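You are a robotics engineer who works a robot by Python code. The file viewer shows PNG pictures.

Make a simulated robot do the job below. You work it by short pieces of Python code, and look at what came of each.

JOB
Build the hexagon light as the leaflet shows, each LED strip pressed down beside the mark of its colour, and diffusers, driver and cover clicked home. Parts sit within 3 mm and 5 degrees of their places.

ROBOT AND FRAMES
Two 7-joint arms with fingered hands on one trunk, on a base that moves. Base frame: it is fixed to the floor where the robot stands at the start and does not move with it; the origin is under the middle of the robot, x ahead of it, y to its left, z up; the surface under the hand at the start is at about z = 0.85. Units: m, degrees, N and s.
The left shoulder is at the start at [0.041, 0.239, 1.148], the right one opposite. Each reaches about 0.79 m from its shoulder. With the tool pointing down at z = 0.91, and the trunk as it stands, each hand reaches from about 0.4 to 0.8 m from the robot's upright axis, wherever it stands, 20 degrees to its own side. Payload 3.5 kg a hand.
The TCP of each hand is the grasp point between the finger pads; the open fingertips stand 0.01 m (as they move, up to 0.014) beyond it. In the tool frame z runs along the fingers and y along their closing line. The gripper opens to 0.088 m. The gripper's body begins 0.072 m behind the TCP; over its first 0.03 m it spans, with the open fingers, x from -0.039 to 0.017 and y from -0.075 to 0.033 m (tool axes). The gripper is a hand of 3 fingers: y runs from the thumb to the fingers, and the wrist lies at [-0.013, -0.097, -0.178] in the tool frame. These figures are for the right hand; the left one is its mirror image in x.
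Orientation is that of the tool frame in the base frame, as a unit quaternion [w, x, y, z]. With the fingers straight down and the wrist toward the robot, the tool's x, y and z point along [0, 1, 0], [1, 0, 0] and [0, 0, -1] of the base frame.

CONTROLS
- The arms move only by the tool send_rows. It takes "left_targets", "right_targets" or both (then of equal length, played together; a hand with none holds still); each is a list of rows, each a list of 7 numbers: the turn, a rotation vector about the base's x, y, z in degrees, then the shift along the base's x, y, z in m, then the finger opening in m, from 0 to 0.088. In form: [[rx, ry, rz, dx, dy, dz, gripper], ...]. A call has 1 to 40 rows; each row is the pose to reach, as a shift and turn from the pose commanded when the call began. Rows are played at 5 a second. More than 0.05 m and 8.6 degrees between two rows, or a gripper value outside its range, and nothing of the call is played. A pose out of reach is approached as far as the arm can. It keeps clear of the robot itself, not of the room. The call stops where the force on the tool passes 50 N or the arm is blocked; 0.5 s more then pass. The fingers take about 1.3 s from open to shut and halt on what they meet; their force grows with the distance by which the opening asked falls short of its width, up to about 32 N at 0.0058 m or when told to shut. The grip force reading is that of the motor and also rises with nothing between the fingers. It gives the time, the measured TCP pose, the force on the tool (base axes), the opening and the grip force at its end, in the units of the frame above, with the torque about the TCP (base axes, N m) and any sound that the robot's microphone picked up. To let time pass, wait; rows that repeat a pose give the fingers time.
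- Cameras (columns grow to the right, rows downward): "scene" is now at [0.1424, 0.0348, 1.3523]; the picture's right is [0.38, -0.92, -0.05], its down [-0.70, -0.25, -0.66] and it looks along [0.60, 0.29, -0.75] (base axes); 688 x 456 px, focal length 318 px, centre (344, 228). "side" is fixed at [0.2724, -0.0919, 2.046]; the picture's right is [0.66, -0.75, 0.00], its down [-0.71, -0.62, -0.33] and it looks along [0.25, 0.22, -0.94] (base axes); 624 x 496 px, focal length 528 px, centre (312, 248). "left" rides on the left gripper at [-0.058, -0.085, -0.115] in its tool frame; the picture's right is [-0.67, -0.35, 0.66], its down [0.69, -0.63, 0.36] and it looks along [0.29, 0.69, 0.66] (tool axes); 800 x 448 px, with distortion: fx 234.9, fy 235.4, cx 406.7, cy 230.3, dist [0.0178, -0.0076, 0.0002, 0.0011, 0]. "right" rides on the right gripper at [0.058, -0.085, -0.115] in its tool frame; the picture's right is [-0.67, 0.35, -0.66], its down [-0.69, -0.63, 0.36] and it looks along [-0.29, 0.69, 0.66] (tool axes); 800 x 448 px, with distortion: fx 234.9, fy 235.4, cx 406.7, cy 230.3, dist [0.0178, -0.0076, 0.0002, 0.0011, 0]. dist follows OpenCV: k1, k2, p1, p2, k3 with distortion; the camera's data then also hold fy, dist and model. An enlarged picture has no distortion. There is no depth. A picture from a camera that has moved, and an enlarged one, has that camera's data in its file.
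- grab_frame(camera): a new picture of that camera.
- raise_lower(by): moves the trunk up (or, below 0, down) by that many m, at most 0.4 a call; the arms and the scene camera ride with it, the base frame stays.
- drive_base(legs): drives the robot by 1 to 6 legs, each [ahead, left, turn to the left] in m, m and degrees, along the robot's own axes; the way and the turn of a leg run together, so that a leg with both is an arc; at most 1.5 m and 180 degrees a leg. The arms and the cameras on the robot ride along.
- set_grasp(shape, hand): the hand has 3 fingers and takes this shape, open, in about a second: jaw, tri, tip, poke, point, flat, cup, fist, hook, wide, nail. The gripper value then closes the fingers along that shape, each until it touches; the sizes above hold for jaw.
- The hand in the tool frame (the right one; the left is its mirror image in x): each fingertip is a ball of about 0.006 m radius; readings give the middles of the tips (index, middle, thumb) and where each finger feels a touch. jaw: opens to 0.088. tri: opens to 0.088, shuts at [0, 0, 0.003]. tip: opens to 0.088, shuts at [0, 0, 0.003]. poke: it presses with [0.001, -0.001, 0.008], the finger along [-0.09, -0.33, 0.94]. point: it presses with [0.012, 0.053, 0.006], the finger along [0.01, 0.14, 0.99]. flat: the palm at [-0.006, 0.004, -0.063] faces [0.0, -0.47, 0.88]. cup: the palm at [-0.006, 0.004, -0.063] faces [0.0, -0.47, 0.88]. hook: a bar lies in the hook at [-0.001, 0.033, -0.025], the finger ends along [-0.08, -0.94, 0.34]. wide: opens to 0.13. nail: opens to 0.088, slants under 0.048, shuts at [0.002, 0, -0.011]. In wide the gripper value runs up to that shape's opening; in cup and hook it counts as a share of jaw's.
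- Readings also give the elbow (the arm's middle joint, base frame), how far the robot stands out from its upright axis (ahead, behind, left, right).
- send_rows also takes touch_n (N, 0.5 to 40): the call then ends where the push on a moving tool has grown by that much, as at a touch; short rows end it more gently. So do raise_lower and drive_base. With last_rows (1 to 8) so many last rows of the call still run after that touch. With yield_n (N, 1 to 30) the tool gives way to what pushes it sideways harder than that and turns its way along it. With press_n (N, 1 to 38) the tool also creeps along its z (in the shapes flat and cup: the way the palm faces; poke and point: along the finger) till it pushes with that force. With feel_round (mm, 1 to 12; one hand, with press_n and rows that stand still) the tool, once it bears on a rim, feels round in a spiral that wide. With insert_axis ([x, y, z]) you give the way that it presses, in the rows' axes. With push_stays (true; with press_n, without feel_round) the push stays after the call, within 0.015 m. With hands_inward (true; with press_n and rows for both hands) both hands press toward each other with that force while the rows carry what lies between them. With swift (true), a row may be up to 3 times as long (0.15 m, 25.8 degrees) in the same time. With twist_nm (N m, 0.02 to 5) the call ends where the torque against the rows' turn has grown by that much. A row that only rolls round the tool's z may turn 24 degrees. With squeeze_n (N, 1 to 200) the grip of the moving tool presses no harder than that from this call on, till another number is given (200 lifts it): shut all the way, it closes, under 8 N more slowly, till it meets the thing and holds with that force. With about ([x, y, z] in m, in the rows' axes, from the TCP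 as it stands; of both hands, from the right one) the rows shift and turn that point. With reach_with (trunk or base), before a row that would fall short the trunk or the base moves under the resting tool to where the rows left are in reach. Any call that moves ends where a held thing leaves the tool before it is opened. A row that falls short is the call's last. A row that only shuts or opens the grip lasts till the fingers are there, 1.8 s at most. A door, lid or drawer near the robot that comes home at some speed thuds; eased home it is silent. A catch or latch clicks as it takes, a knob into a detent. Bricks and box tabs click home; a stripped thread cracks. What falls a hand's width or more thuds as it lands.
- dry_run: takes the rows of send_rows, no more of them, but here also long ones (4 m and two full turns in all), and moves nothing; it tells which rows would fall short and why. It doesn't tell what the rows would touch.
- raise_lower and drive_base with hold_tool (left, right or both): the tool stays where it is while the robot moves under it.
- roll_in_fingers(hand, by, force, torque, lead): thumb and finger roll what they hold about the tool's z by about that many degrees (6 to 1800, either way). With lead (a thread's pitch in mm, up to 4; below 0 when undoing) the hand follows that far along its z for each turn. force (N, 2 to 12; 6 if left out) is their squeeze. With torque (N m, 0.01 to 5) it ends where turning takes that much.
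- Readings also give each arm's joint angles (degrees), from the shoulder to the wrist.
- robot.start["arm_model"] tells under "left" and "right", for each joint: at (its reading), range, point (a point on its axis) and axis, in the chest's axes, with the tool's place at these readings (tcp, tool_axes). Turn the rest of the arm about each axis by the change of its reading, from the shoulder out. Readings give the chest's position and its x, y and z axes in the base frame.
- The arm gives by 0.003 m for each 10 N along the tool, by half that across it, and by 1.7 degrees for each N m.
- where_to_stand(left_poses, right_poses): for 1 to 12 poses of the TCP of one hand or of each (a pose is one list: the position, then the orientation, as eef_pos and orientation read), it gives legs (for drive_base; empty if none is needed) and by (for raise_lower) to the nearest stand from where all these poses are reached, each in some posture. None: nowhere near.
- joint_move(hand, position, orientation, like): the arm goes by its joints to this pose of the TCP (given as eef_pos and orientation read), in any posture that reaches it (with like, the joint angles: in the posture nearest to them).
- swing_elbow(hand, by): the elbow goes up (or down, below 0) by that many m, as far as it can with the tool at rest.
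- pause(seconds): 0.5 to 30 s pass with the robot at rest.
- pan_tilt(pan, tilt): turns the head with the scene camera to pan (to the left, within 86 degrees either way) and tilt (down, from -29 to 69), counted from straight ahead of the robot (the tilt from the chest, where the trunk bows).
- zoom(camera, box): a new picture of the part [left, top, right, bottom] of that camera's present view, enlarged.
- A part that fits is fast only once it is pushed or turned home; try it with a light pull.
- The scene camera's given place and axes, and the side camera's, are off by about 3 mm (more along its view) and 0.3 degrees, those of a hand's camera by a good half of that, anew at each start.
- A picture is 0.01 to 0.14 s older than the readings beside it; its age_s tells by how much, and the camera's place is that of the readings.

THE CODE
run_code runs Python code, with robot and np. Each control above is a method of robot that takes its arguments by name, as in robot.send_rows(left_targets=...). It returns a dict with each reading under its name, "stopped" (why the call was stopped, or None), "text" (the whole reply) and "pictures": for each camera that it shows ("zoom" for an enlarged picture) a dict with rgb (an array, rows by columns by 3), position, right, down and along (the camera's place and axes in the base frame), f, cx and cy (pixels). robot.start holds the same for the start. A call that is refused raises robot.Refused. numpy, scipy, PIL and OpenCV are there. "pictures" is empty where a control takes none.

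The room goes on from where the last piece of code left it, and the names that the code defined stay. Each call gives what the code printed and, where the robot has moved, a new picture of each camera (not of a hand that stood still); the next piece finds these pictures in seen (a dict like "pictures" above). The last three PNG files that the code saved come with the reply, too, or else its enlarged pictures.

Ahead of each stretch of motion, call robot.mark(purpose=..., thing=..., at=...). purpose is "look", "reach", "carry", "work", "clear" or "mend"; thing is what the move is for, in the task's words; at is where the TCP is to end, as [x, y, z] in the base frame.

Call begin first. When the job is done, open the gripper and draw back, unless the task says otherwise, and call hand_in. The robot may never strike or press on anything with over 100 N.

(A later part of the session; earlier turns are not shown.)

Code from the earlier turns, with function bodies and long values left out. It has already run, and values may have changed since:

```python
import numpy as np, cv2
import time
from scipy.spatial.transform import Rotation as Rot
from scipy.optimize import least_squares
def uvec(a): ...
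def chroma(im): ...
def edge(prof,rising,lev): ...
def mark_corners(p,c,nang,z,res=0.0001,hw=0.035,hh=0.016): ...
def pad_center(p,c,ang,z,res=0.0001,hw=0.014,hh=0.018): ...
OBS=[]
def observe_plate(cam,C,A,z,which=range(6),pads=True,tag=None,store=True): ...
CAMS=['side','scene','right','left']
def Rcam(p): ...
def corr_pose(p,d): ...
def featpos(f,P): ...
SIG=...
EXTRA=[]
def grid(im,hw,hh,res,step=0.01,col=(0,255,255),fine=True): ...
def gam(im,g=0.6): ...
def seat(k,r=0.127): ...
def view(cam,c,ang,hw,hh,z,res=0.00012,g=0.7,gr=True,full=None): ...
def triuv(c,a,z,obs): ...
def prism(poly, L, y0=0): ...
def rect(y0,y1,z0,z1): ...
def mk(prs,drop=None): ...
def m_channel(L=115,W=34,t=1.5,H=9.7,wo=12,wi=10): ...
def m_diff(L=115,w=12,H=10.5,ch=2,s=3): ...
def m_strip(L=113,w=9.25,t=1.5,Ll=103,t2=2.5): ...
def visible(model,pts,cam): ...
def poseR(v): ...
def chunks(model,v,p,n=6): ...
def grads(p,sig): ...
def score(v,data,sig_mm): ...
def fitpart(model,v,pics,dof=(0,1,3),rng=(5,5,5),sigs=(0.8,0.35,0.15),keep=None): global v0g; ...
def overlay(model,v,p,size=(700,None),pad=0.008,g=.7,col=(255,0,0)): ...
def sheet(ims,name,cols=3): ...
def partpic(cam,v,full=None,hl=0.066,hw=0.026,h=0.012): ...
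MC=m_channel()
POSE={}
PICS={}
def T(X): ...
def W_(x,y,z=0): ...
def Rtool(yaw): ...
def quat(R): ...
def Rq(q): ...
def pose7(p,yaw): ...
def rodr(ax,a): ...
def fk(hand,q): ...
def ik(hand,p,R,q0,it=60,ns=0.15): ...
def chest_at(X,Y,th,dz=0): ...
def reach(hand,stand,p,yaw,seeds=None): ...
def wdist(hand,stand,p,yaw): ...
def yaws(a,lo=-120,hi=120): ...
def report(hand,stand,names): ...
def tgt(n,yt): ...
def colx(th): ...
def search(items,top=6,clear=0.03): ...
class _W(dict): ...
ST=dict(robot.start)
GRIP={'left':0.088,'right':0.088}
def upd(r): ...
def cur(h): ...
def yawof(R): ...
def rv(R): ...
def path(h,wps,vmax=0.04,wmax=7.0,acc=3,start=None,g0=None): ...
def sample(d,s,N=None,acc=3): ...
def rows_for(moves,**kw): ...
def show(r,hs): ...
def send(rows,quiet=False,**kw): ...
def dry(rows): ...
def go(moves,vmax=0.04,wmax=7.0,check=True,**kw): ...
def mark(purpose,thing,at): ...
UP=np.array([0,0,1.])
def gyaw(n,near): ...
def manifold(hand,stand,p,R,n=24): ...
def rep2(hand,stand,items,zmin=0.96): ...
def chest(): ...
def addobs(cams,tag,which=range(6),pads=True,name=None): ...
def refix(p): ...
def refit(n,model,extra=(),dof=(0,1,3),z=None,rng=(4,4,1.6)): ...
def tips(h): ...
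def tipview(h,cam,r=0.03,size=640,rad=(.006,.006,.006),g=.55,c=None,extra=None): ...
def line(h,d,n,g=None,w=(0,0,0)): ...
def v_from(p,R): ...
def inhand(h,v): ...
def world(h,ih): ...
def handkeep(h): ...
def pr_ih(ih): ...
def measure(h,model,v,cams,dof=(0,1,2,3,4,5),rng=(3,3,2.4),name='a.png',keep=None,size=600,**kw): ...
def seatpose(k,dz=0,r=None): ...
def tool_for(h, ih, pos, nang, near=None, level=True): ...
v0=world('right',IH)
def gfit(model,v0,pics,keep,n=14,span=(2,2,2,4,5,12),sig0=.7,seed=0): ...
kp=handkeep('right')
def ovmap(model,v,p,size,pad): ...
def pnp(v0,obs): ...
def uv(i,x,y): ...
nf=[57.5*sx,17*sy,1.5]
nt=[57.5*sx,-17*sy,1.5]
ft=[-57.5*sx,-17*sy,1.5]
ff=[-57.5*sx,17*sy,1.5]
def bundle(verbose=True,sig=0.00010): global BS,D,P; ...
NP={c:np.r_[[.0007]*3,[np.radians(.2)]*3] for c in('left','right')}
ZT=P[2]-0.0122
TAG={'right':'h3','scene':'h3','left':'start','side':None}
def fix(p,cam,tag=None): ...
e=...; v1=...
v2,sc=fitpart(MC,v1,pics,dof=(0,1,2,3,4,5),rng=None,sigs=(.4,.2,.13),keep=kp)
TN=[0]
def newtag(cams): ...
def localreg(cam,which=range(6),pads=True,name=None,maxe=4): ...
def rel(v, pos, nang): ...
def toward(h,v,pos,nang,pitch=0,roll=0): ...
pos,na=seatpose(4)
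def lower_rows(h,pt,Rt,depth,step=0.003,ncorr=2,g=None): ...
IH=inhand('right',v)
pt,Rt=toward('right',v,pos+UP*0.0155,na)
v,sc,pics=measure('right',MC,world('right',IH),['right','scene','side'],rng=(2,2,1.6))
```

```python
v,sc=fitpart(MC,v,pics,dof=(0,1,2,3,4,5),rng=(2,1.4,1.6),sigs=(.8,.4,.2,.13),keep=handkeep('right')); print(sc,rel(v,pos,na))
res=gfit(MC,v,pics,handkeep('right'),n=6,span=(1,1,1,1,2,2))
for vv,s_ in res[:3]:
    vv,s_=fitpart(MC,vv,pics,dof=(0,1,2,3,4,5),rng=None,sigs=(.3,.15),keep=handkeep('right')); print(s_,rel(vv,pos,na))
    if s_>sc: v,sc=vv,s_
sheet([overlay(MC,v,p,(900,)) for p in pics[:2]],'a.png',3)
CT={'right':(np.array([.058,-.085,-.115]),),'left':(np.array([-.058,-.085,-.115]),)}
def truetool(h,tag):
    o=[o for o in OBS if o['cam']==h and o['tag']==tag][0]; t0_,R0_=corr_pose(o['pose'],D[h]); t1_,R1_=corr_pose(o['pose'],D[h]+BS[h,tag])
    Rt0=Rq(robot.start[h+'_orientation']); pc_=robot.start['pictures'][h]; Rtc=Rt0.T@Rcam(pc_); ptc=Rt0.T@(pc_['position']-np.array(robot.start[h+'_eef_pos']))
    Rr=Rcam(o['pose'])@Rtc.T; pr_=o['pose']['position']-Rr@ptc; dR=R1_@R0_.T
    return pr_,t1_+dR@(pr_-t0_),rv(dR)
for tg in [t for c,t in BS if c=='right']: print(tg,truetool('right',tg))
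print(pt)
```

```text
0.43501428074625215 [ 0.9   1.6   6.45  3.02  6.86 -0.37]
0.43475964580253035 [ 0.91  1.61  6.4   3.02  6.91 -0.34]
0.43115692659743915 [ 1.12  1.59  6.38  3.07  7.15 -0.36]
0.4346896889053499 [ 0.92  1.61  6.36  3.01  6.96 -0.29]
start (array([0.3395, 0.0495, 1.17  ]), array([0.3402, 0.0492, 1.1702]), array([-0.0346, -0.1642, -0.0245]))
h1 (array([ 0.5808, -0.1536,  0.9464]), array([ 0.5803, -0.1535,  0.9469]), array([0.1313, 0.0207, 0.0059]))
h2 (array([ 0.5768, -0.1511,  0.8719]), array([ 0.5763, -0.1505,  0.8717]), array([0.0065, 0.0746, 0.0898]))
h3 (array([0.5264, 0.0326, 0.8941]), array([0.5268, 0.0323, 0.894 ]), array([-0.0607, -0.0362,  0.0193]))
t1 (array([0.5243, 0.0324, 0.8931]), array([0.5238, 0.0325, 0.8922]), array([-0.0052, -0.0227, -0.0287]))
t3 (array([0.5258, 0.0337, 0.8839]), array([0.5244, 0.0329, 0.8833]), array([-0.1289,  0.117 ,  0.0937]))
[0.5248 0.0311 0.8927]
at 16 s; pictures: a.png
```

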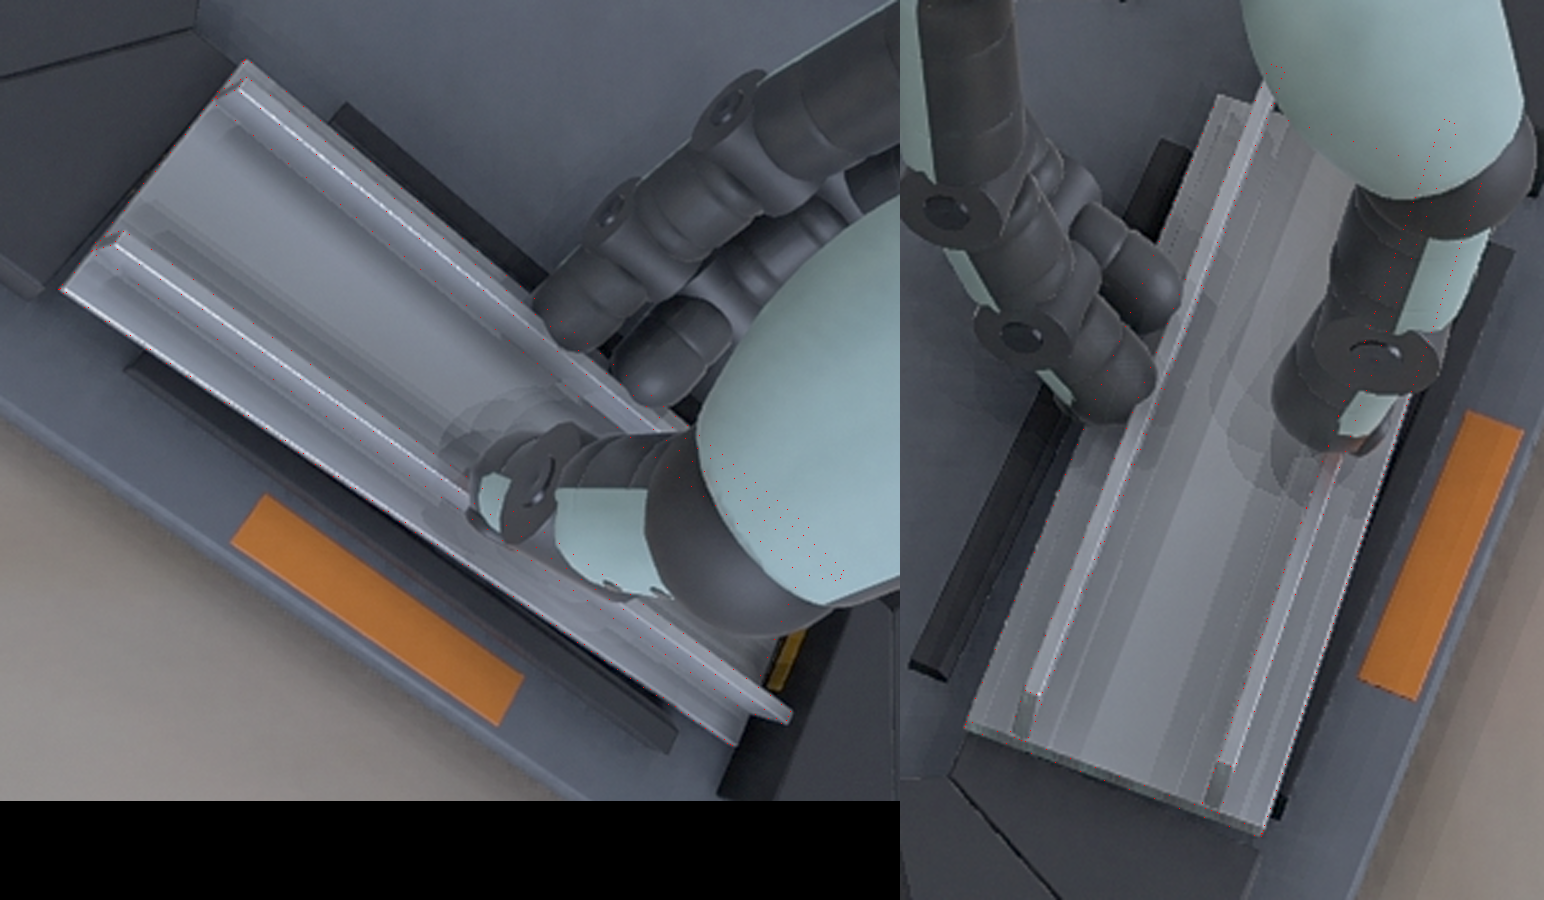

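```python
for h in ['left','right']:
    Rt0=Rq(robot.start[h+'_orientation']); pc_=robot.start['pictures'][h]; print(h,Rt0.T@(pc_['position']-np.array(robot.start[h+'_eef_pos'])),(Rt0.T@Rcam(pc_)).round(4).tolist())
for i in range(2):
    r=robot.grab_frame(camera='right'); f=r['pictures']['right']; p,R=cur('right'); print(list(r.keys()),f['position'],f['age_s'],R.T@(f['position']-p),(R.T@Rcam(f)).round(4).tolist())
f=robot.grab_frame(camera='left')['pictures']['left']; p,R=cur('left'); print(p,f['position'],R.T@(f['position']-p))
print([ (o['tag'],o['pose']['position']) for o in OBS if o['cam']=='right' and o['tag']=='t3'])
t,Rc=chest(); p_,R__,_,_=fk('right',ST['right_joint angles']); print(Rc@p_+t,ST['right_eef_pos'])
```

```text
left [-0.0581 -0.0857 -0.1132] [[-0.6695, 0.6855, 0.2861], [-0.3494, -0.6306, 0.6929], [0.6554, 0.364, 0.6617]]
right [ 0.06   -0.0872 -0.1152] [[-0.668, -0.6871, -0.2858], [0.3508, -0.6294, 0.6933], [-0.6562, 0.3628, 0.6615]]
['stopped', 'text', 'taken', 'pictures'] [ 0.4595 -0.012   1.018 ] 0.037 [ 0.0593 -0.0844 -0.1161] [[-0.6697, -0.6855, -0.286], [0.3478, -0.6297, 0.6946], [-0.6563, 0.3656, 0.6601]]
['stopped', 'text', 'taken', 'pictures'] [ 0.4595 -0.012   1.018 ] 0.037 [ 0.0593 -0.0844 -0.1161] [[-0.6697, -0.6855, -0.286], [0.3478, -0.6297, 0.6946], [-0.6563, 0.3656, 0.6601]]
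[0.3023 0.3935 1.1468] [0.2165 0.3362 1.2604] [-0.0577 -0.0858 -0.1134]
[('t3', array([ 0.4595, -0.012 ,  1.018 ])), ('t3', array([ 0.4595, -0.012 ,  1.018 ])), ('t3', array([ 0.4595, -0.012 ,  1.018 ])), ('t3', array([ 0.4595, -0.012 ,  1.018 ]))]
[0.5232 0.0282 0.886 ] [0.5245, 0.0307, 0.8836]
at 16 s; pictures: none, as the robot has not moved
```

```python
mark('mend','channel',cur('right')[0]-UP*0.006)
IH=inhand('right',v)
p,R=cur('right')
pa,Ra=toward('right',v,pos+UP*0.0072-uvec(na-90)*0.0003,na,pitch=6.5)
pb_,Rb=toward('right',v,pos+UP*0.0005-uvec(na-90)*0.0003,na,pitch=0)
A_=np.r_[rv(Ra@R.T),pa-p,GRIP['right']]; B_=np.r_[rv(Rb@R.T),pb_-p,GRIP['right']]
rows=np.array([A_*[.5,.5,.5,.5,.5,.5,1],A_,A_]+[A_+(B_-A_)*i/4 for i in (1,2,3,4)])
r=send({'right':rows},touch_n=3.0)
localreg('right',[3,4,5],False); localreg('scene',[0,1,2,3,4])
v,sc,pics=measure('right',MC,world('right',IH),['right','scene','side'],rng=(2,2,3.2)); print(sc,rel(v,pos,na),pr_ih(inhand('right',v)))
```

```text
right: t=18.0 p=[0.5265 0.0311 0.883 ] yaw=76.35 tilt=[-14.38   1.72] F=[0.0, -0.8, 0.9] T=[-0.03, -0.03, -0.04] w=0.0139 f=0.0 q=[88.7, 28.4, -78.5, 75.6, 108.5, -69.4, 5.8] elb=[0.3714, -0.2656, 1.1252]
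  stopped: stopped in row 6 (right hand): the held thing left the tool; the commanded pose is now the measured one {'right_touch': [None, [-0.0064, 0.009, 0.0092], None], "right joints allow a turn about the tool's z of": [140.0, -50.0], 'stopped in row 6 (right hand)': 'the held thing left the tool; the commanded pose is now the measured one'}
right reg [('m', 3), ('m', 4), ('m', 5)] raw err [-1.01 -0.04] rms 0.07
scene reg [('m', 0), ('m', 1), ('m', 2), ('m', 3), ('m', 4), ('p', 0)] raw err [0.08 0.08] rms 0.06
0.3448919581376022 [ 1.54 -0.52 -0.88  1.24 11.05 -2.81] in hand: [ 4.69 -0.47 21.25] mm, turn [-16.55  11.95  -8.54]
at 18 s; pictures: scene, right, side, a.png
```

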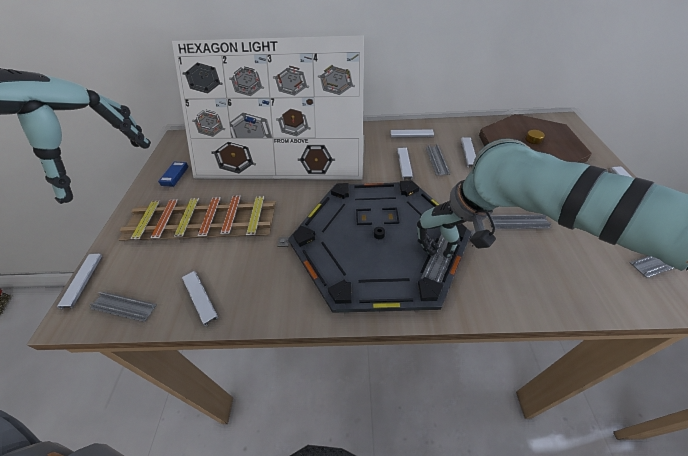

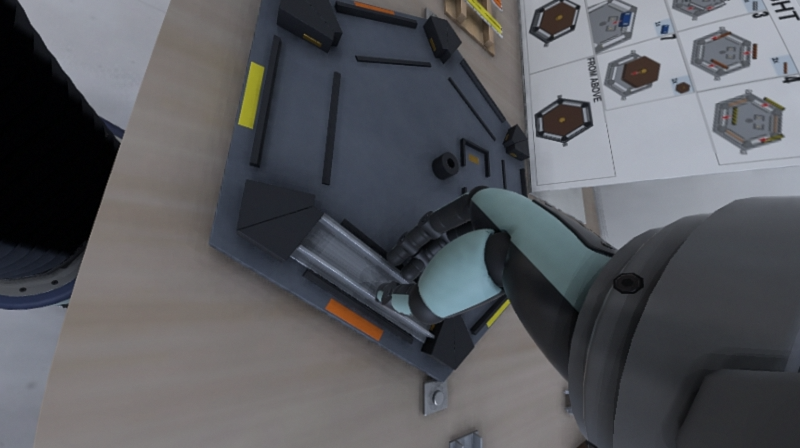

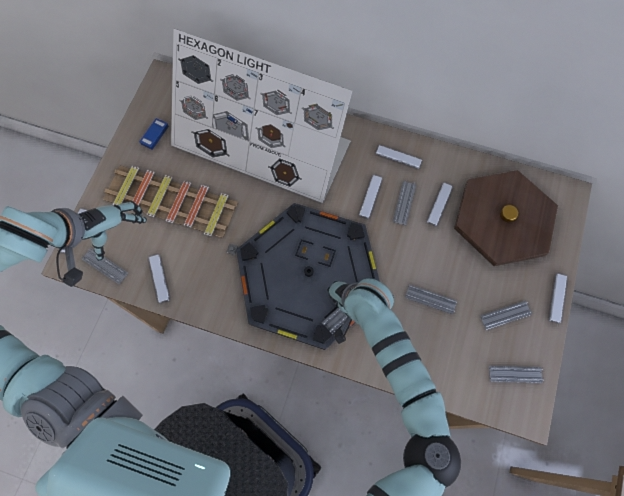

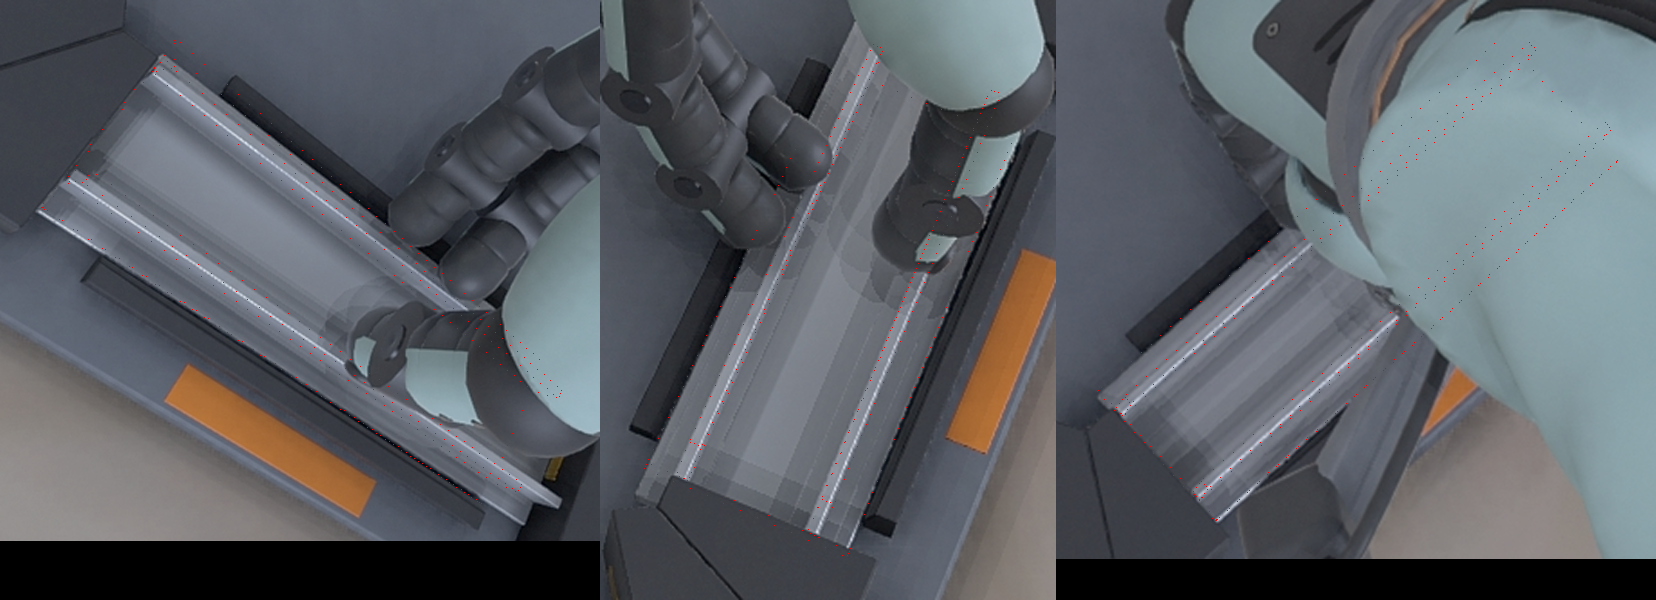

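```python
vs=np.r_[pos,na-90,0,0]
v,sc=fitpart(MC,vs,pics,dof=(0,1,2,3,4,5),rng=(1,1.4,.8),sigs=(.8,.4,.2,.13),keep=handkeep('right')); print(sc,rel(v,pos,na))
sheet([overlay(MC,v,p,(900,)) for p in pics[:2]],'a.png',3); print(ST['right_fingertips'])
```

```text
0.3546941095381354 [-0.17 -0.35  0.01  0.32 -0.09 -1.36]
[[0.0051, 0.0133, 0.0043], [-0.009, 0.0107, 0.0025], [-0.0002, -0.0132, 0.0019]]
at 18 s; pictures: a.png
```

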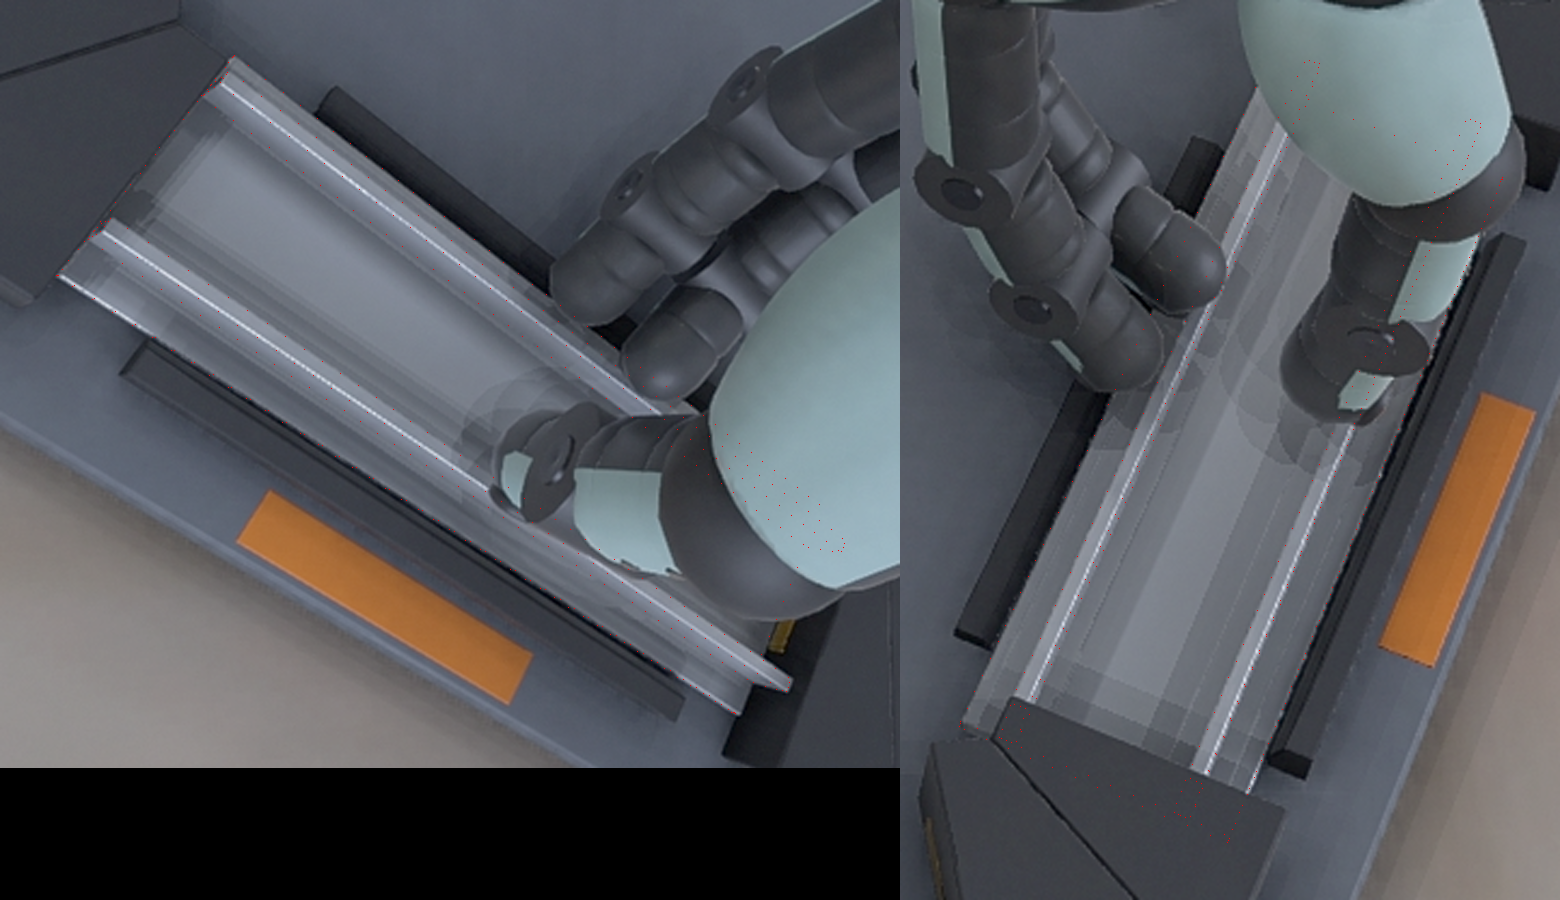

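```python
def Rgrip(yaw,tilt=3.0): return Rot.from_rotvec(-uvec(yaw+90)*np.radians(tilt)).as_matrix()@Rtool(yaw)
print(Rgrip(0)[:,1])
v1=refit('c1',MC); v6=refit('c6',MC,dof=(0,1,2,3))
p,R=cur('right'); gR=np.r_[v1[:2],ZT+0.0116]; yR=gyaw('c1',-2); gL=np.r_[v6[:2],ZT+0.0116]; yL=gyaw('c6',-14)
mark('reach','channel',gR)
mv={'right':[(p+UP*0.02,None,0.03),(p+UP*0.07,None,0.042),(gR+UP*0.08,Rgrip(yR),None),(gR+UP*0.012,None,None)],'left':[(gL+UP*0.12,Rgrip(yL),0.042),(gL+UP*0.035,None,None)]}
r=go(mv)
localreg('scene'); vs=np.r_[pos,na-90,0,0]
v,sc,pics=measure('right',MC,vs,['scene','side'],rng=(1,1.4,.8)); print(sc,rel(v,pos,na))
```

```text
[0.9986 0.     0.0523]
c1 [0.67881, -0.10407, 0.85128, -68.72552, 0.0, 0.0] 0.336
c6 [0.23396, 0.52606, 0.85189, -81.653, 0.0, 0.0] 0.31
right: t=21.9 p=[ 0.6769 -0.1051  0.875 ] yaw=21.29 tilt=[ 0.79 -2.9 ] F=[0.0, 0.0, -0.2] T=[0.03, 0.01, 0.02] w=0.0414 f=0.0 q=[84.1, 39.4, -81.2, 66.1, 78.8, -47.3, 47.4] elb=[0.3586, -0.3291, 1.1212]
left: t=21.9 p=[0.2331 0.5233 0.8986] yaw=8.28 tilt=[ 0.21 -2.91] F=[0.4, -0.2, -0.1] T=[0.02, 0.03, -0.01] w=0.0411 f=0.1 q=[-21.6, 27.2, 59.6, 130.0, 96.4, -106.1, 19.5] elb=[-0.0827, 0.3979, 0.9178]
  stopped: None {"left joints allow a turn about the tool's z of": [260.0, -230.0], "right joints allow a turn about the tool's z of": [80.0, -50.0]}
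scene reg [('m', 0), ('m', 1), ('m', 2), ('m', 3), ('m', 4), ('m', 5), ('p', 0)] raw err [-0.    0.02] rms 0.05
0.4000005312197854 [-0.53 -0.14  1.32  0.52  1.94 -0.93]
at 22 s; pictures: scene, right, left, side, a.png
```

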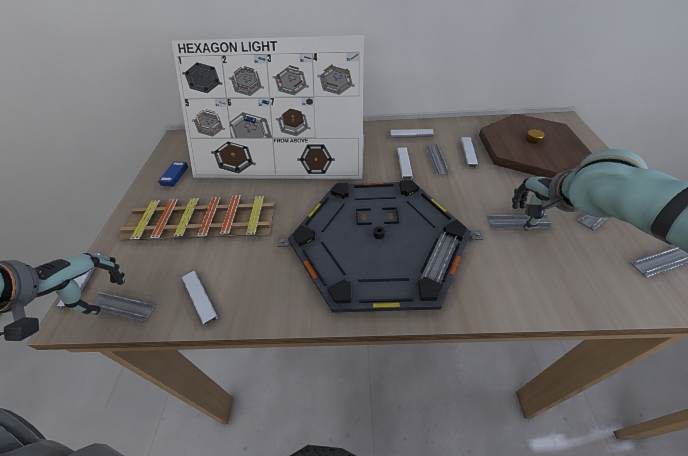

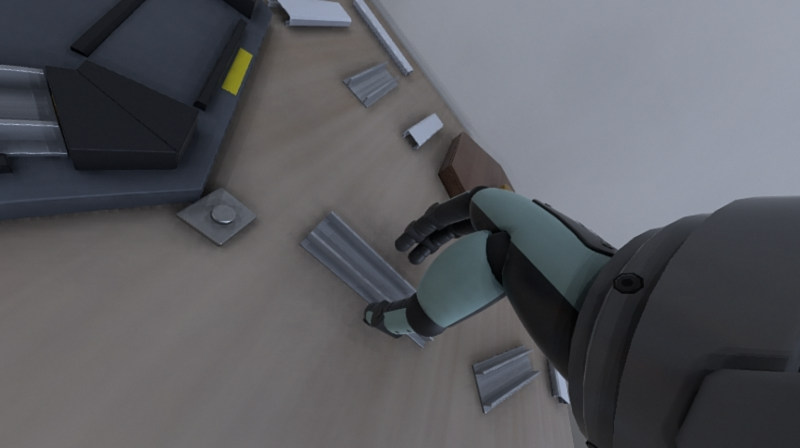

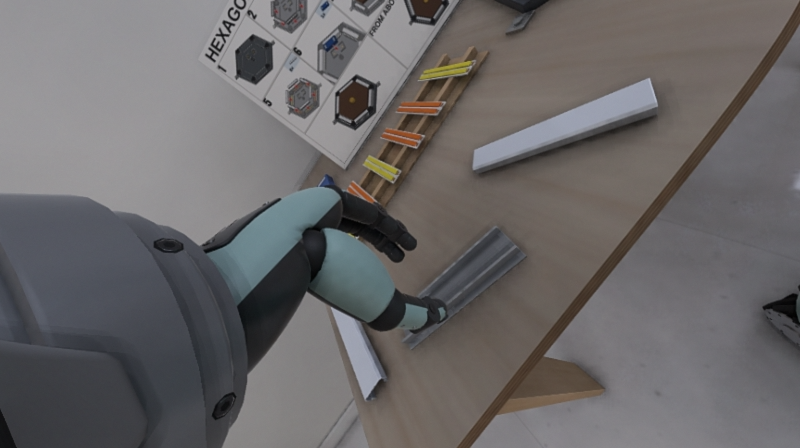

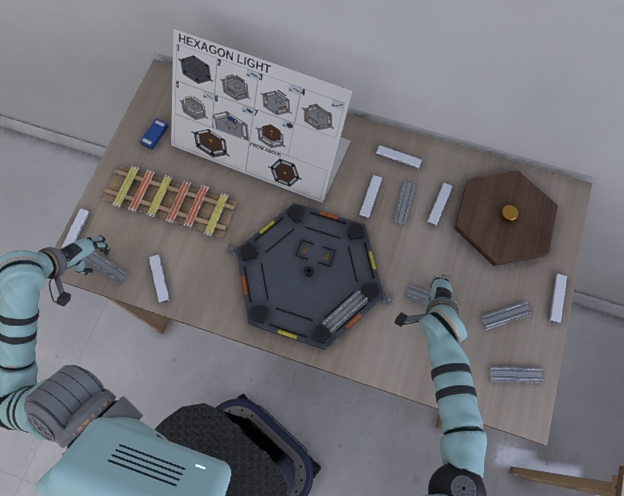

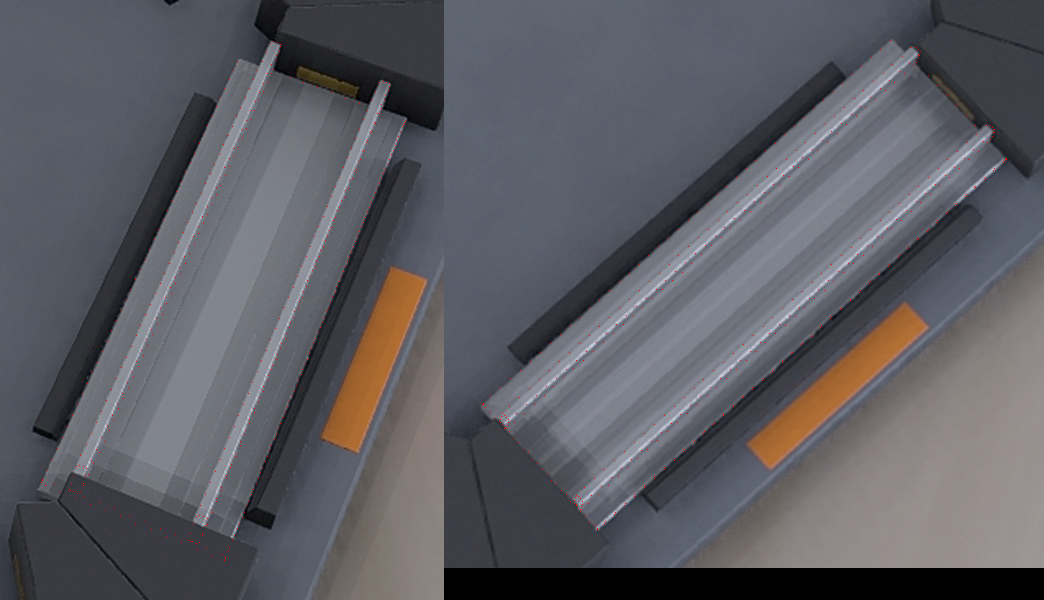

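```python
def envboxes():
    B=[]
    for k in range(6):
        pos_,na_=seatpose(k); R=poseR([0,0,0,na_-90,0,0])
        for lo,hi in [((58.3,-11.6,0),(74,22.3,14)),((-74,-11.6,0),(-58.3,22.3,14)),((-45,17.6,0),(45,22.5,5)),((-45,-22.5,0),(45,-17.6,2))]:
            B.append((pos_,R,np.array(lo)/1000,np.array(hi)/1000))
    return B
def envkeep(extra=(),m=0.0005):
    B=envboxes()+list(extra); O=np.array([b[0] for b in B]); Rs=np.array([b[1] for b in B]); LO=np.array([b[2] for b in B])-m; HI=np.array([b[3] for b in B])+m
    def keep(p,X,loc):
        c=np.einsum('bi,bij->bj',p['position']-O,Rs)
        for x in (X[0],X[-1]):
            a=np.einsum('bi,bij->bj',x-O,Rs); d=c-a; d=np.where(abs(d)<1e-9,1e-9,d); t1=(LO-a)/d; t2=(HI-a)/d
            if (np.maximum(np.minimum(t1,t2).max(1),0)<np.minimum(np.maximum(t1,t2).min(1),1)).any(): return False
        return True
    return keep
def allkeep(*ks): return lambda p,X,l: all(k(p,X,l) for k in ks)
def KP(extra=()): return allkeep(envkeep(extra),handkeep('left'),handkeep('right'))
v,sc=fitpart(MC,vs,pics,dof=(0,1,2,3,4,5),rng=(1,1.4,.8),sigs=(.8,.4,.2,.13),keep=KP()); print(sc,rel(v,pos,na))
pr_=partpic('right',vs); sheet([overlay(MC,v,p,(700,)) for p in pics+[pr_]],'a.png',3)
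for h,n in [('right','c1'),('left','c6')]:
    newtag([h]); vv,sc,pp=measure(h,MC,POSE[n],[h],dof=(0,1,3),keep=KP(),name=None); print(n,vv-POSE[n],pr_ih(inhand(h,POSE[n])))
```

```text
0.4278977560795282 [ 0.44 -0.4   2.3   0.34  0.78 -3.37]
c1 [ 0.0012  0.0013  0.     -0.0922  0.      0.    ] in hand: [ 0.4   0.91 23.8 ] mm, turn [2.99 0.31 0.01]
c6 [-0.0014 -0.0006  0.     -0.0496  0.      0.    ] in hand: [ 2.78 -1.12 46.7 ] mm, turn [ 2.91  0.21 -0.07]
at 22 s; pictures: a.png
```

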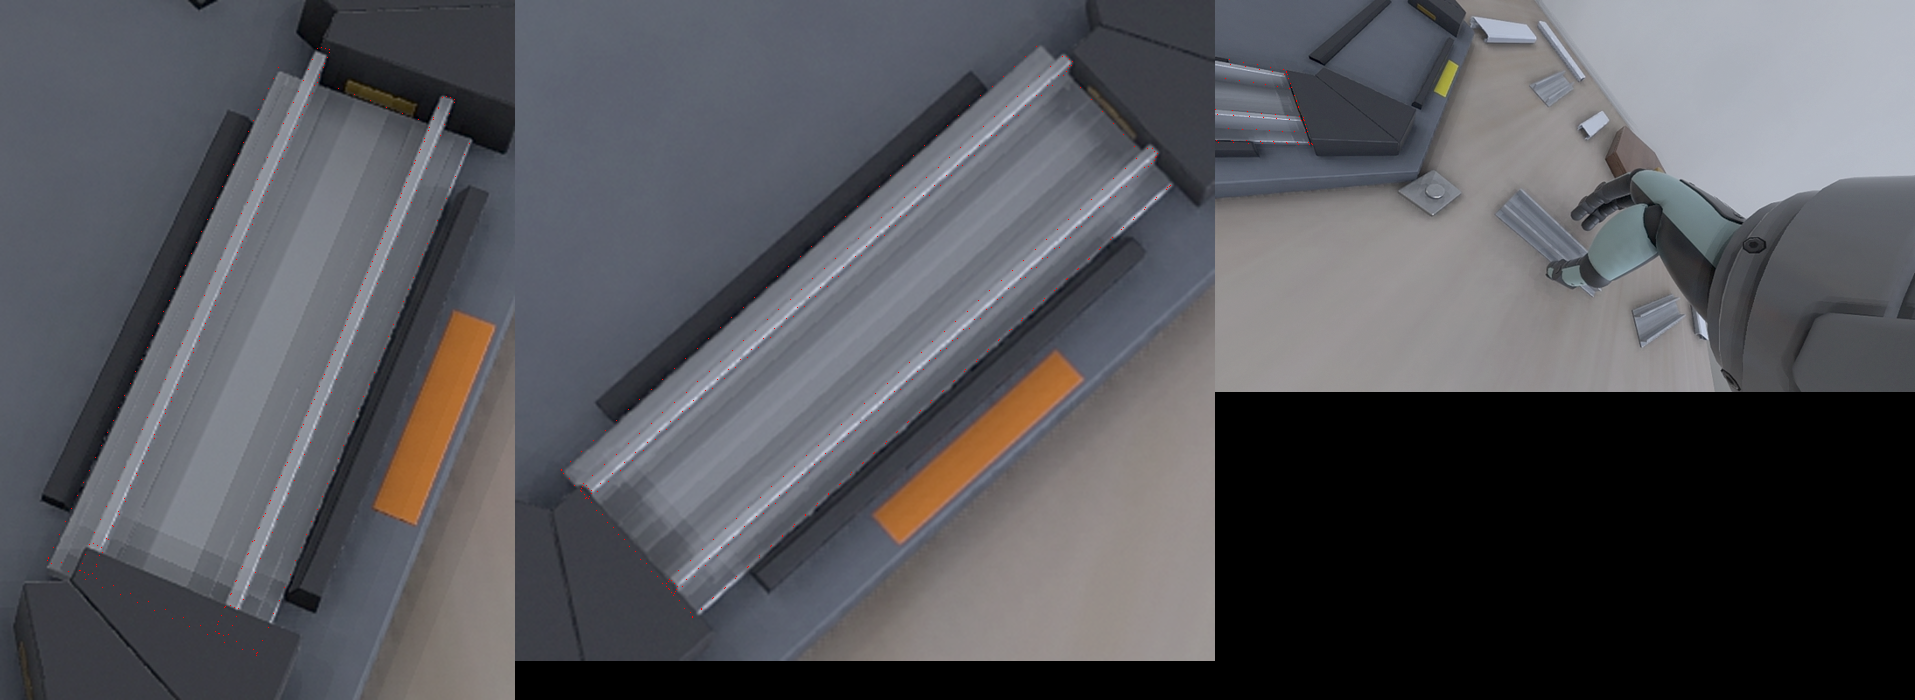

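```python
MCT=dict(solids=MC['solids'],edges=[e for e in MC['edges'] if min(e[0][2],e[1][2])>0.009])
for dof in [(0,1,3),(0,1,2,3,4,5)]:
    v,sc=fitpart(MCT,vs,pics,dof=dof,rng=None,sigs=(.4,.2,.13),keep=KP()); print(sc,rel(v,pos,na))
    if len(dof)==3: sheet([overlay(MC,v,p,(1000,)) for p in pics],'a.png',3)
```

```text
0.45195413186571565 [-0.13 -0.1   0.    0.36  0.    0.  ]
0.451644299522956 [-0.58 -0.19 -0.23  0.33 -0.24 -0.43]
at 22 s; pictures: a.png
```

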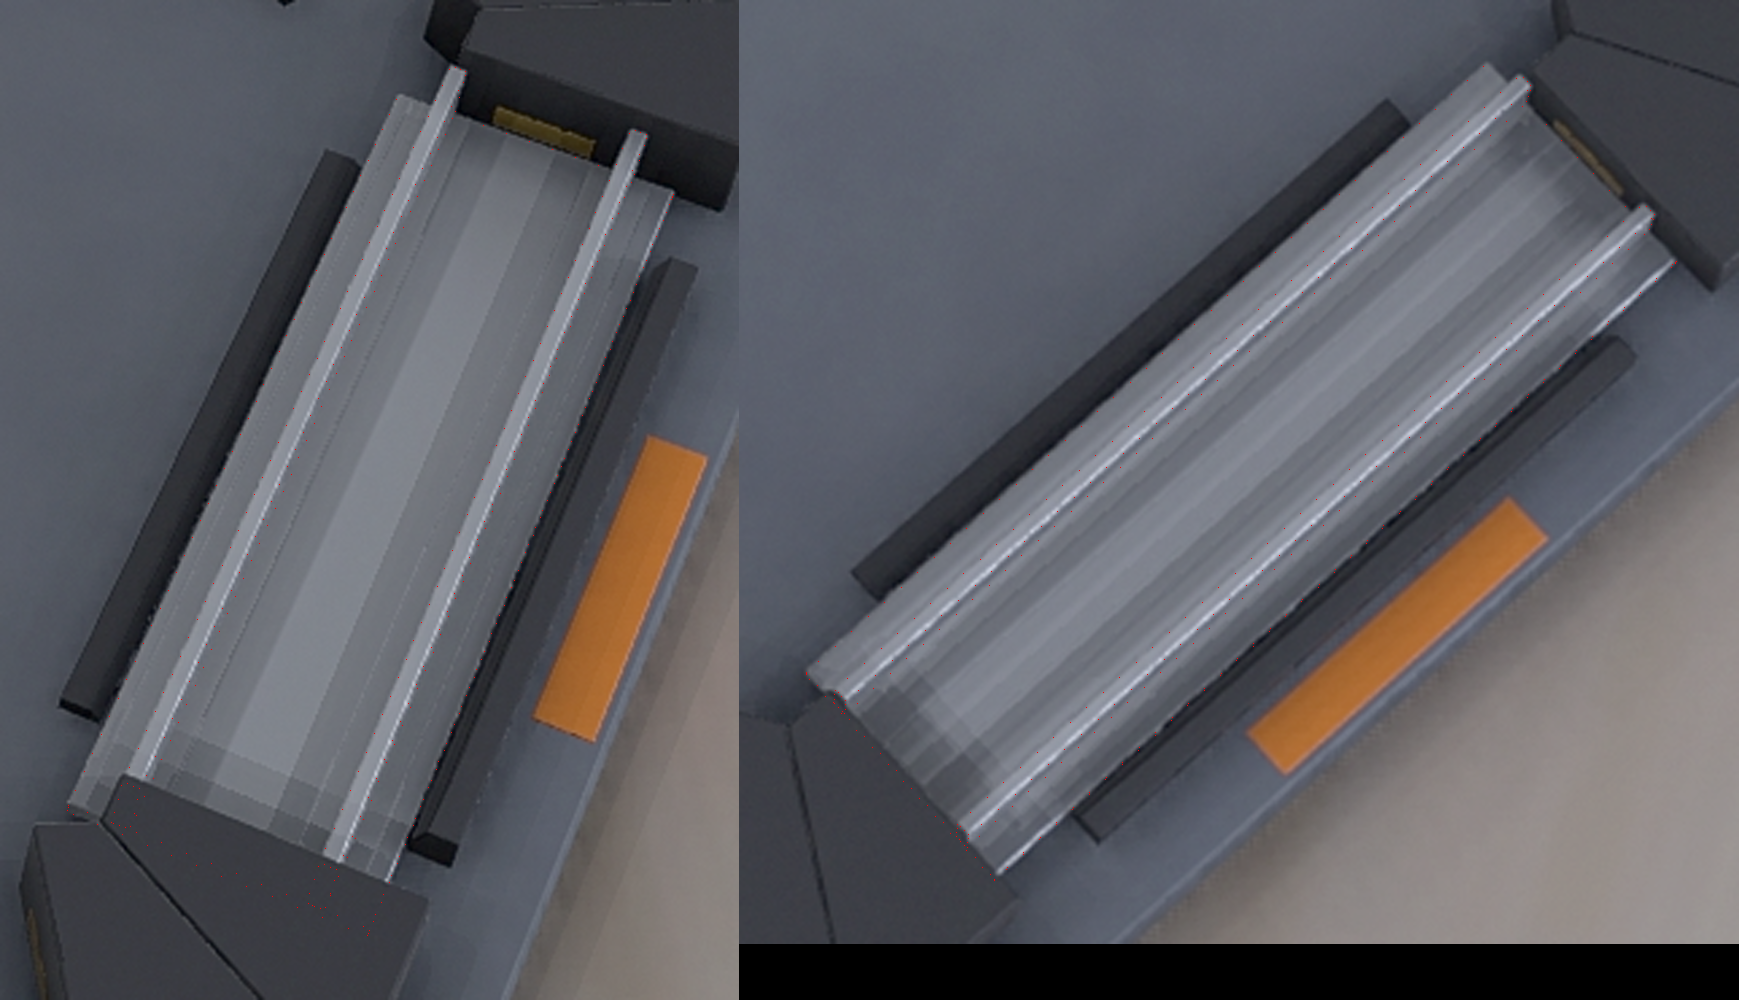

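```python
PTC={'right':np.array([.0582,-.085,-.1148]),'left':np.array([-.0582,-.085,-.1148])}
_R=np.array([[-0.6691,-0.6860,-0.2860],[0.3493,-0.6299,0.6936],[-0.6560,0.3641,0.6611]]); U_,_,V_=np.linalg.svd(_R); _R=U_@V_
RTC={'right':_R,'left':np.diag([-1,1,1])@_R@np.diag([-1,1,1])}
def ctool(h):
    f=robot.grab_frame(camera=h)['pictures'][h]; t0_,R0_=corr_pose(f,np.zeros(6)); R=R0_@RTC[h].T; p=t0_-R@PTC[h]
    ta,Ra=corr_pose(f,D[h]); tb,Rb=corr_pose(f,D[h]+BS.get((h,TAG[h]),0)); dR=Rb@Ra.T
    return tb+dR@(p-ta),dR@R
def inhand(h,v):
    p,R=ctool(h); return R.T@(v[:3]-p),R.T@poseR(v)
def world(h,ih):
    p,R=ctool(h); return v_from(p+R@ih[0],R@ih[1])
def grasp(h,n,model,zg=0.0116,close=0.014,sq=5,xoff=0.0,cams=None,over=0.003,touch=2.0,shut=True):
    newtag([h]); vv,sc,pp=measure(h,model,POSE[n],[h],dof=(0,1,3),keep=KP(),name=None,rng=(4,4,1.6)); p,R=ctool(h)
    d=vv[:3]+R[:,0]*xoff-p; hgt=p[2]-(vv[2]+zg); d[2]=0; dy=((vv[3]+90-yawof(R)+90)%180)-90
    print('centre by',(d*1000).round(1),round(dy,2),'height',round(hgt*1000,1),'score',round(sc,3)); assert np.linalg.norm(d)<0.006
    g=GRIP[h]; zs=list(np.arange(0.005,hgt-0.003,0.005))+list(np.arange(hgt-0.003,hgt+over+1e-6,0.0015)); 
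    rows=np.array([np.r_[0,0,dy*min(1,(i+1)/2),d*min(1,(i+1)/2)-UP*z,g] for i,z in enumerate(zs)])
    r=send({h:rows},touch_n=touch); print(ST[h+'_fingertips'])
    if not shut: return r
    r=send({h:np.array([np.r_[0,0,0,0,0,0.0003,close]])},squeeze_n=sq); print(ST[h+'_fingertips'])
    return r
r=grasp('right','c1',MC)
newtag(['right']); v,sc,pics=measure('right',MC,POSE['c1'],['right'],keep=KP(),dof=(0,1,3,5),size=900); IH=inhand('right',v); print(v,sc,pr_ih(IH))
```

```text
centre by [ 2.9 -0.1  0. ] -0.05 height 12.7 score 0.322
right: t=23.6 p=[ 0.6811 -0.1043  0.8618] yaw=21.29 tilt=[ 0.79 -2.9 ] F=[-0.8, -0.7, -0.6] T=[0.01, 0.01, 0.02] w=0.0418 f=0.1 q=[83.0, 37.8, -81.0, 63.3, 78.4, -45.8, 45.7] elb=[0.3612, -0.3173, 1.1052]
  stopped: stopped in row 6 (right hand): the force on the tool changed by as much as was asked; the commanded pose now lies on the row's line, as far along as the tool got {"right joints allow a turn about the tool's z of": [80.0, -40.0], 'stopped in row 6 (right hand)': "the force on the tool changed by as much as was asked; the commanded pose now lies on the row's line, as far along as the tool got"}
[[0.0048, 0.0273, 0.0025], [-0.0089, 0.0266, 0.0027], [0.0004, -0.0279, 0.0032]]
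right: t=24.7 p=[ 0.6813 -0.1038  0.8621] yaw=21.29 tilt=[ 0.79 -2.9 ] F=[0.3, -0.4, 0.1] T=[0.02, -0.01, -0.01] w=0.0217 f=5.3 q=[83.0, 37.7, -81.0, 63.3, 78.4, -45.8, 45.7] elb=[0.3619, -0.3189, 1.1092]
  stopped: None {'right_touch': [[0.005, 0.0117, 0.0036], [-0.0109, 0.0127, 0.0026], [-0.0004, -0.0117, 0.0022]], "right joints allow a turn about the tool's z of": [80.0, -50.0]}
[[0.0052, 0.0156, 0.0021], [-0.0103, 0.0164, 0.0026], [-0.0004, -0.0175, 0.0026]]
[  0.6782  -0.1028   0.8513 -69.019    0.       1.2267] 0.2697613290855737 in hand: [ 0.   -2.01 12.33] mm, turn [1.86 0.34 0.27]
at 25 s; pictures: scene, right, side, a.png
```

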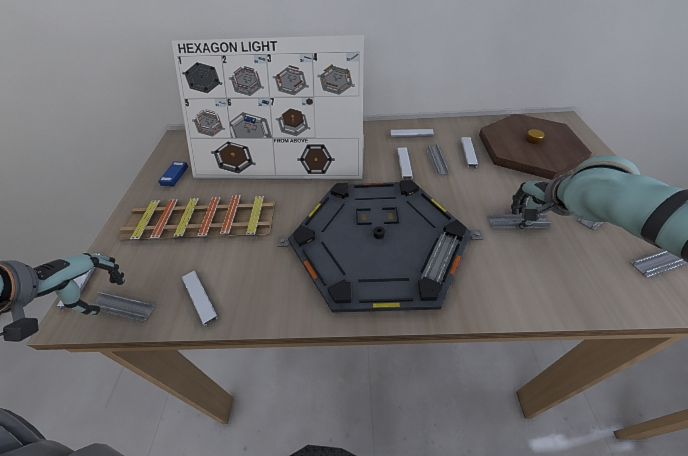

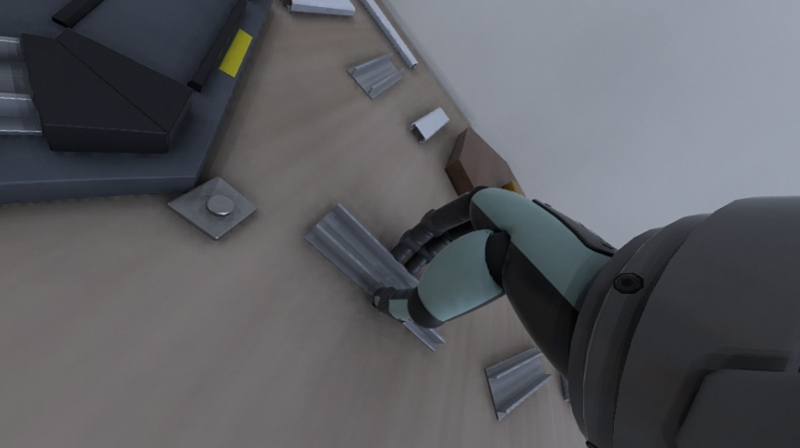

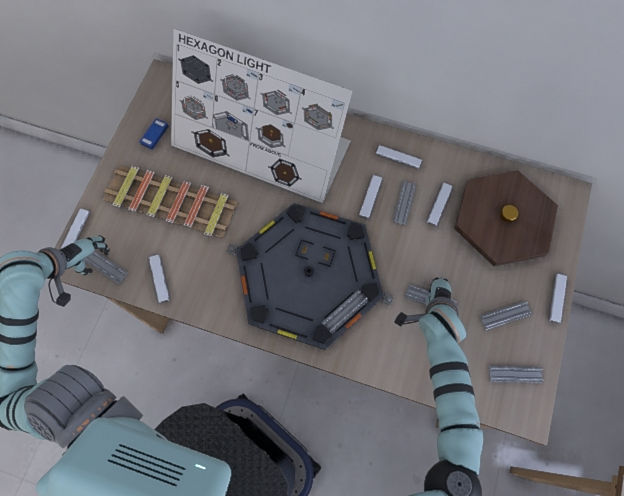

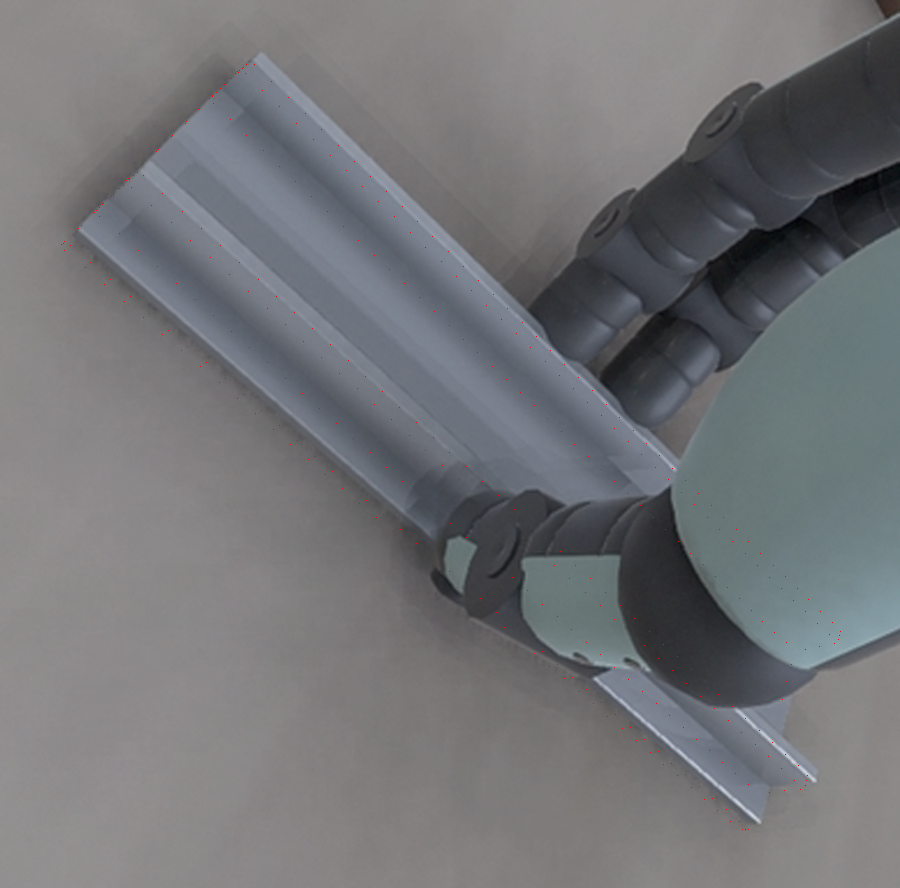

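```python
import os; print(os.cpu_count())
def fit6(model,v0,pics,keep,n=6,span=(1.5,1.5,1.5,1,1.5,4),top=2,dof=(0,1,2,3,4,5),seed=0):
    rg=np.random.default_rng(seed); res=[]; mask=np.isin(np.arange(6),dof)
    for i in range(n):
        v=np.array(v0,float); d=rg.uniform(-1,1,6)*span*(i>0)*mask; v[:3]+=d[:3]/1000; v[3:]+=d[3:]
        res.append(fitpart(model,v,pics,dof=dof,rng=None,sigs=(.9,.4),keep=keep))
    res.sort(key=lambda r:-r[1]); out=[fitpart(model,v,pics,dof=dof,rng=None,sigs=(.25,.13),keep=keep) for v,_ in res[:top]]
    out.sort(key=lambda r:-r[1]); return out[0]
t0=time.time(); v0=POSE['c1'].copy(); p,R=ctool('right'); v0[:2]=p[:2]
v,sc=fit6(MC,v0,pics,KP()); print(v,sc,pr_ih(inhand('right',v)),time.time()-t0)
def fitdims(mf,dims,names,sets,step=.15,sig=.13):
    # coordinate search of model sizes, each set with its own pose
    dims=dict(dims)
    for it in range(2):
        for nme in names:
            best=[]
            for dlt in (-2,-1,0,1,2):
                d=dict(dims); d[nme]+=dlt*step*(2 if nme=='L' else 1); m=mf(**d); best.append((sum(fitpart(m,s_[0],s_[1],dof=s_[3],rng=None,sigs=(sig,),keep=s_[2])[1] for s_ in sets),d[nme]))
            dims[nme]=round(max(best)[1],2)
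        for s_ in sets: s_[0]=fitpart(mf(**dims),s_[0],s_[1],dof=s_[3],rng=None,sigs=(.2,sig),keep=s_[2])[0]
        print(dims)
    return dims
sets=[[POSE['c1'],[refix(p) for p in PICS['c1']],None,(0,1,2,3)],[refit('c4',MC,dof=(0,1,2,3)),PICS['c4'],None,(0,1,2,3)],[POSE['c6'],PICS['c6'],None,(0,1,2,3)]]
DC=fitdims(m_channel,dict(L=114.6,W=34,t=1.5,H=9.7,wo=12,wi=10),['L','W','H','t','wo','wi'],sets); print([s_[0][2] for s_ in sets],ZT)
MC=m_channel(**DC); MCT=dict(solids=MC['solids'],edges=[e for e in MC['edges'] if min(e[0][2],e[1][2])>0.008])
v,sc=fit6(MC,v,pics,KP(),n=3); print(v,sc,pr_ih(inhand('right',v)),time.time()-t0)
sheet([overlay(MC,v,pics[0],(900,))],'a.png')
```

```text
2
[  0.6831  -0.1011   0.8476 -69.2648   0.0877   3.8431] 0.3310767791932104 in hand: [-0.1   3.03 16.24] mm, turn [-0.76  0.4   0.53] 8.34834885597229
c4 [0.66623, -0.34796, 0.85109, -50.37758, 0.0, 0.0] 0.358
{'L': 114.9, 'W': 33.85, 't': 1.35, 'H': 9.4, 'wo': 12.0, 'wi': 10.0}
{'L': 114.9, 'W': 34.0, 't': 1.35, 'H': 9.25, 'wo': 12.0, 'wi': 10.0}
[np.float64(0.8512072815881069), np.float64(0.851322351613246), np.float64(0.8521816988721621)] 0.8512773765126725
[  0.6787  -0.1026   0.8532 -69.1034   0.3817   0.6444] 0.32022384554751143 in hand: [ 0.07 -1.36 10.48] mm, turn [2.44 0.72 0.37] 83.50109124183655
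at 25 s; pictures: a.png
```

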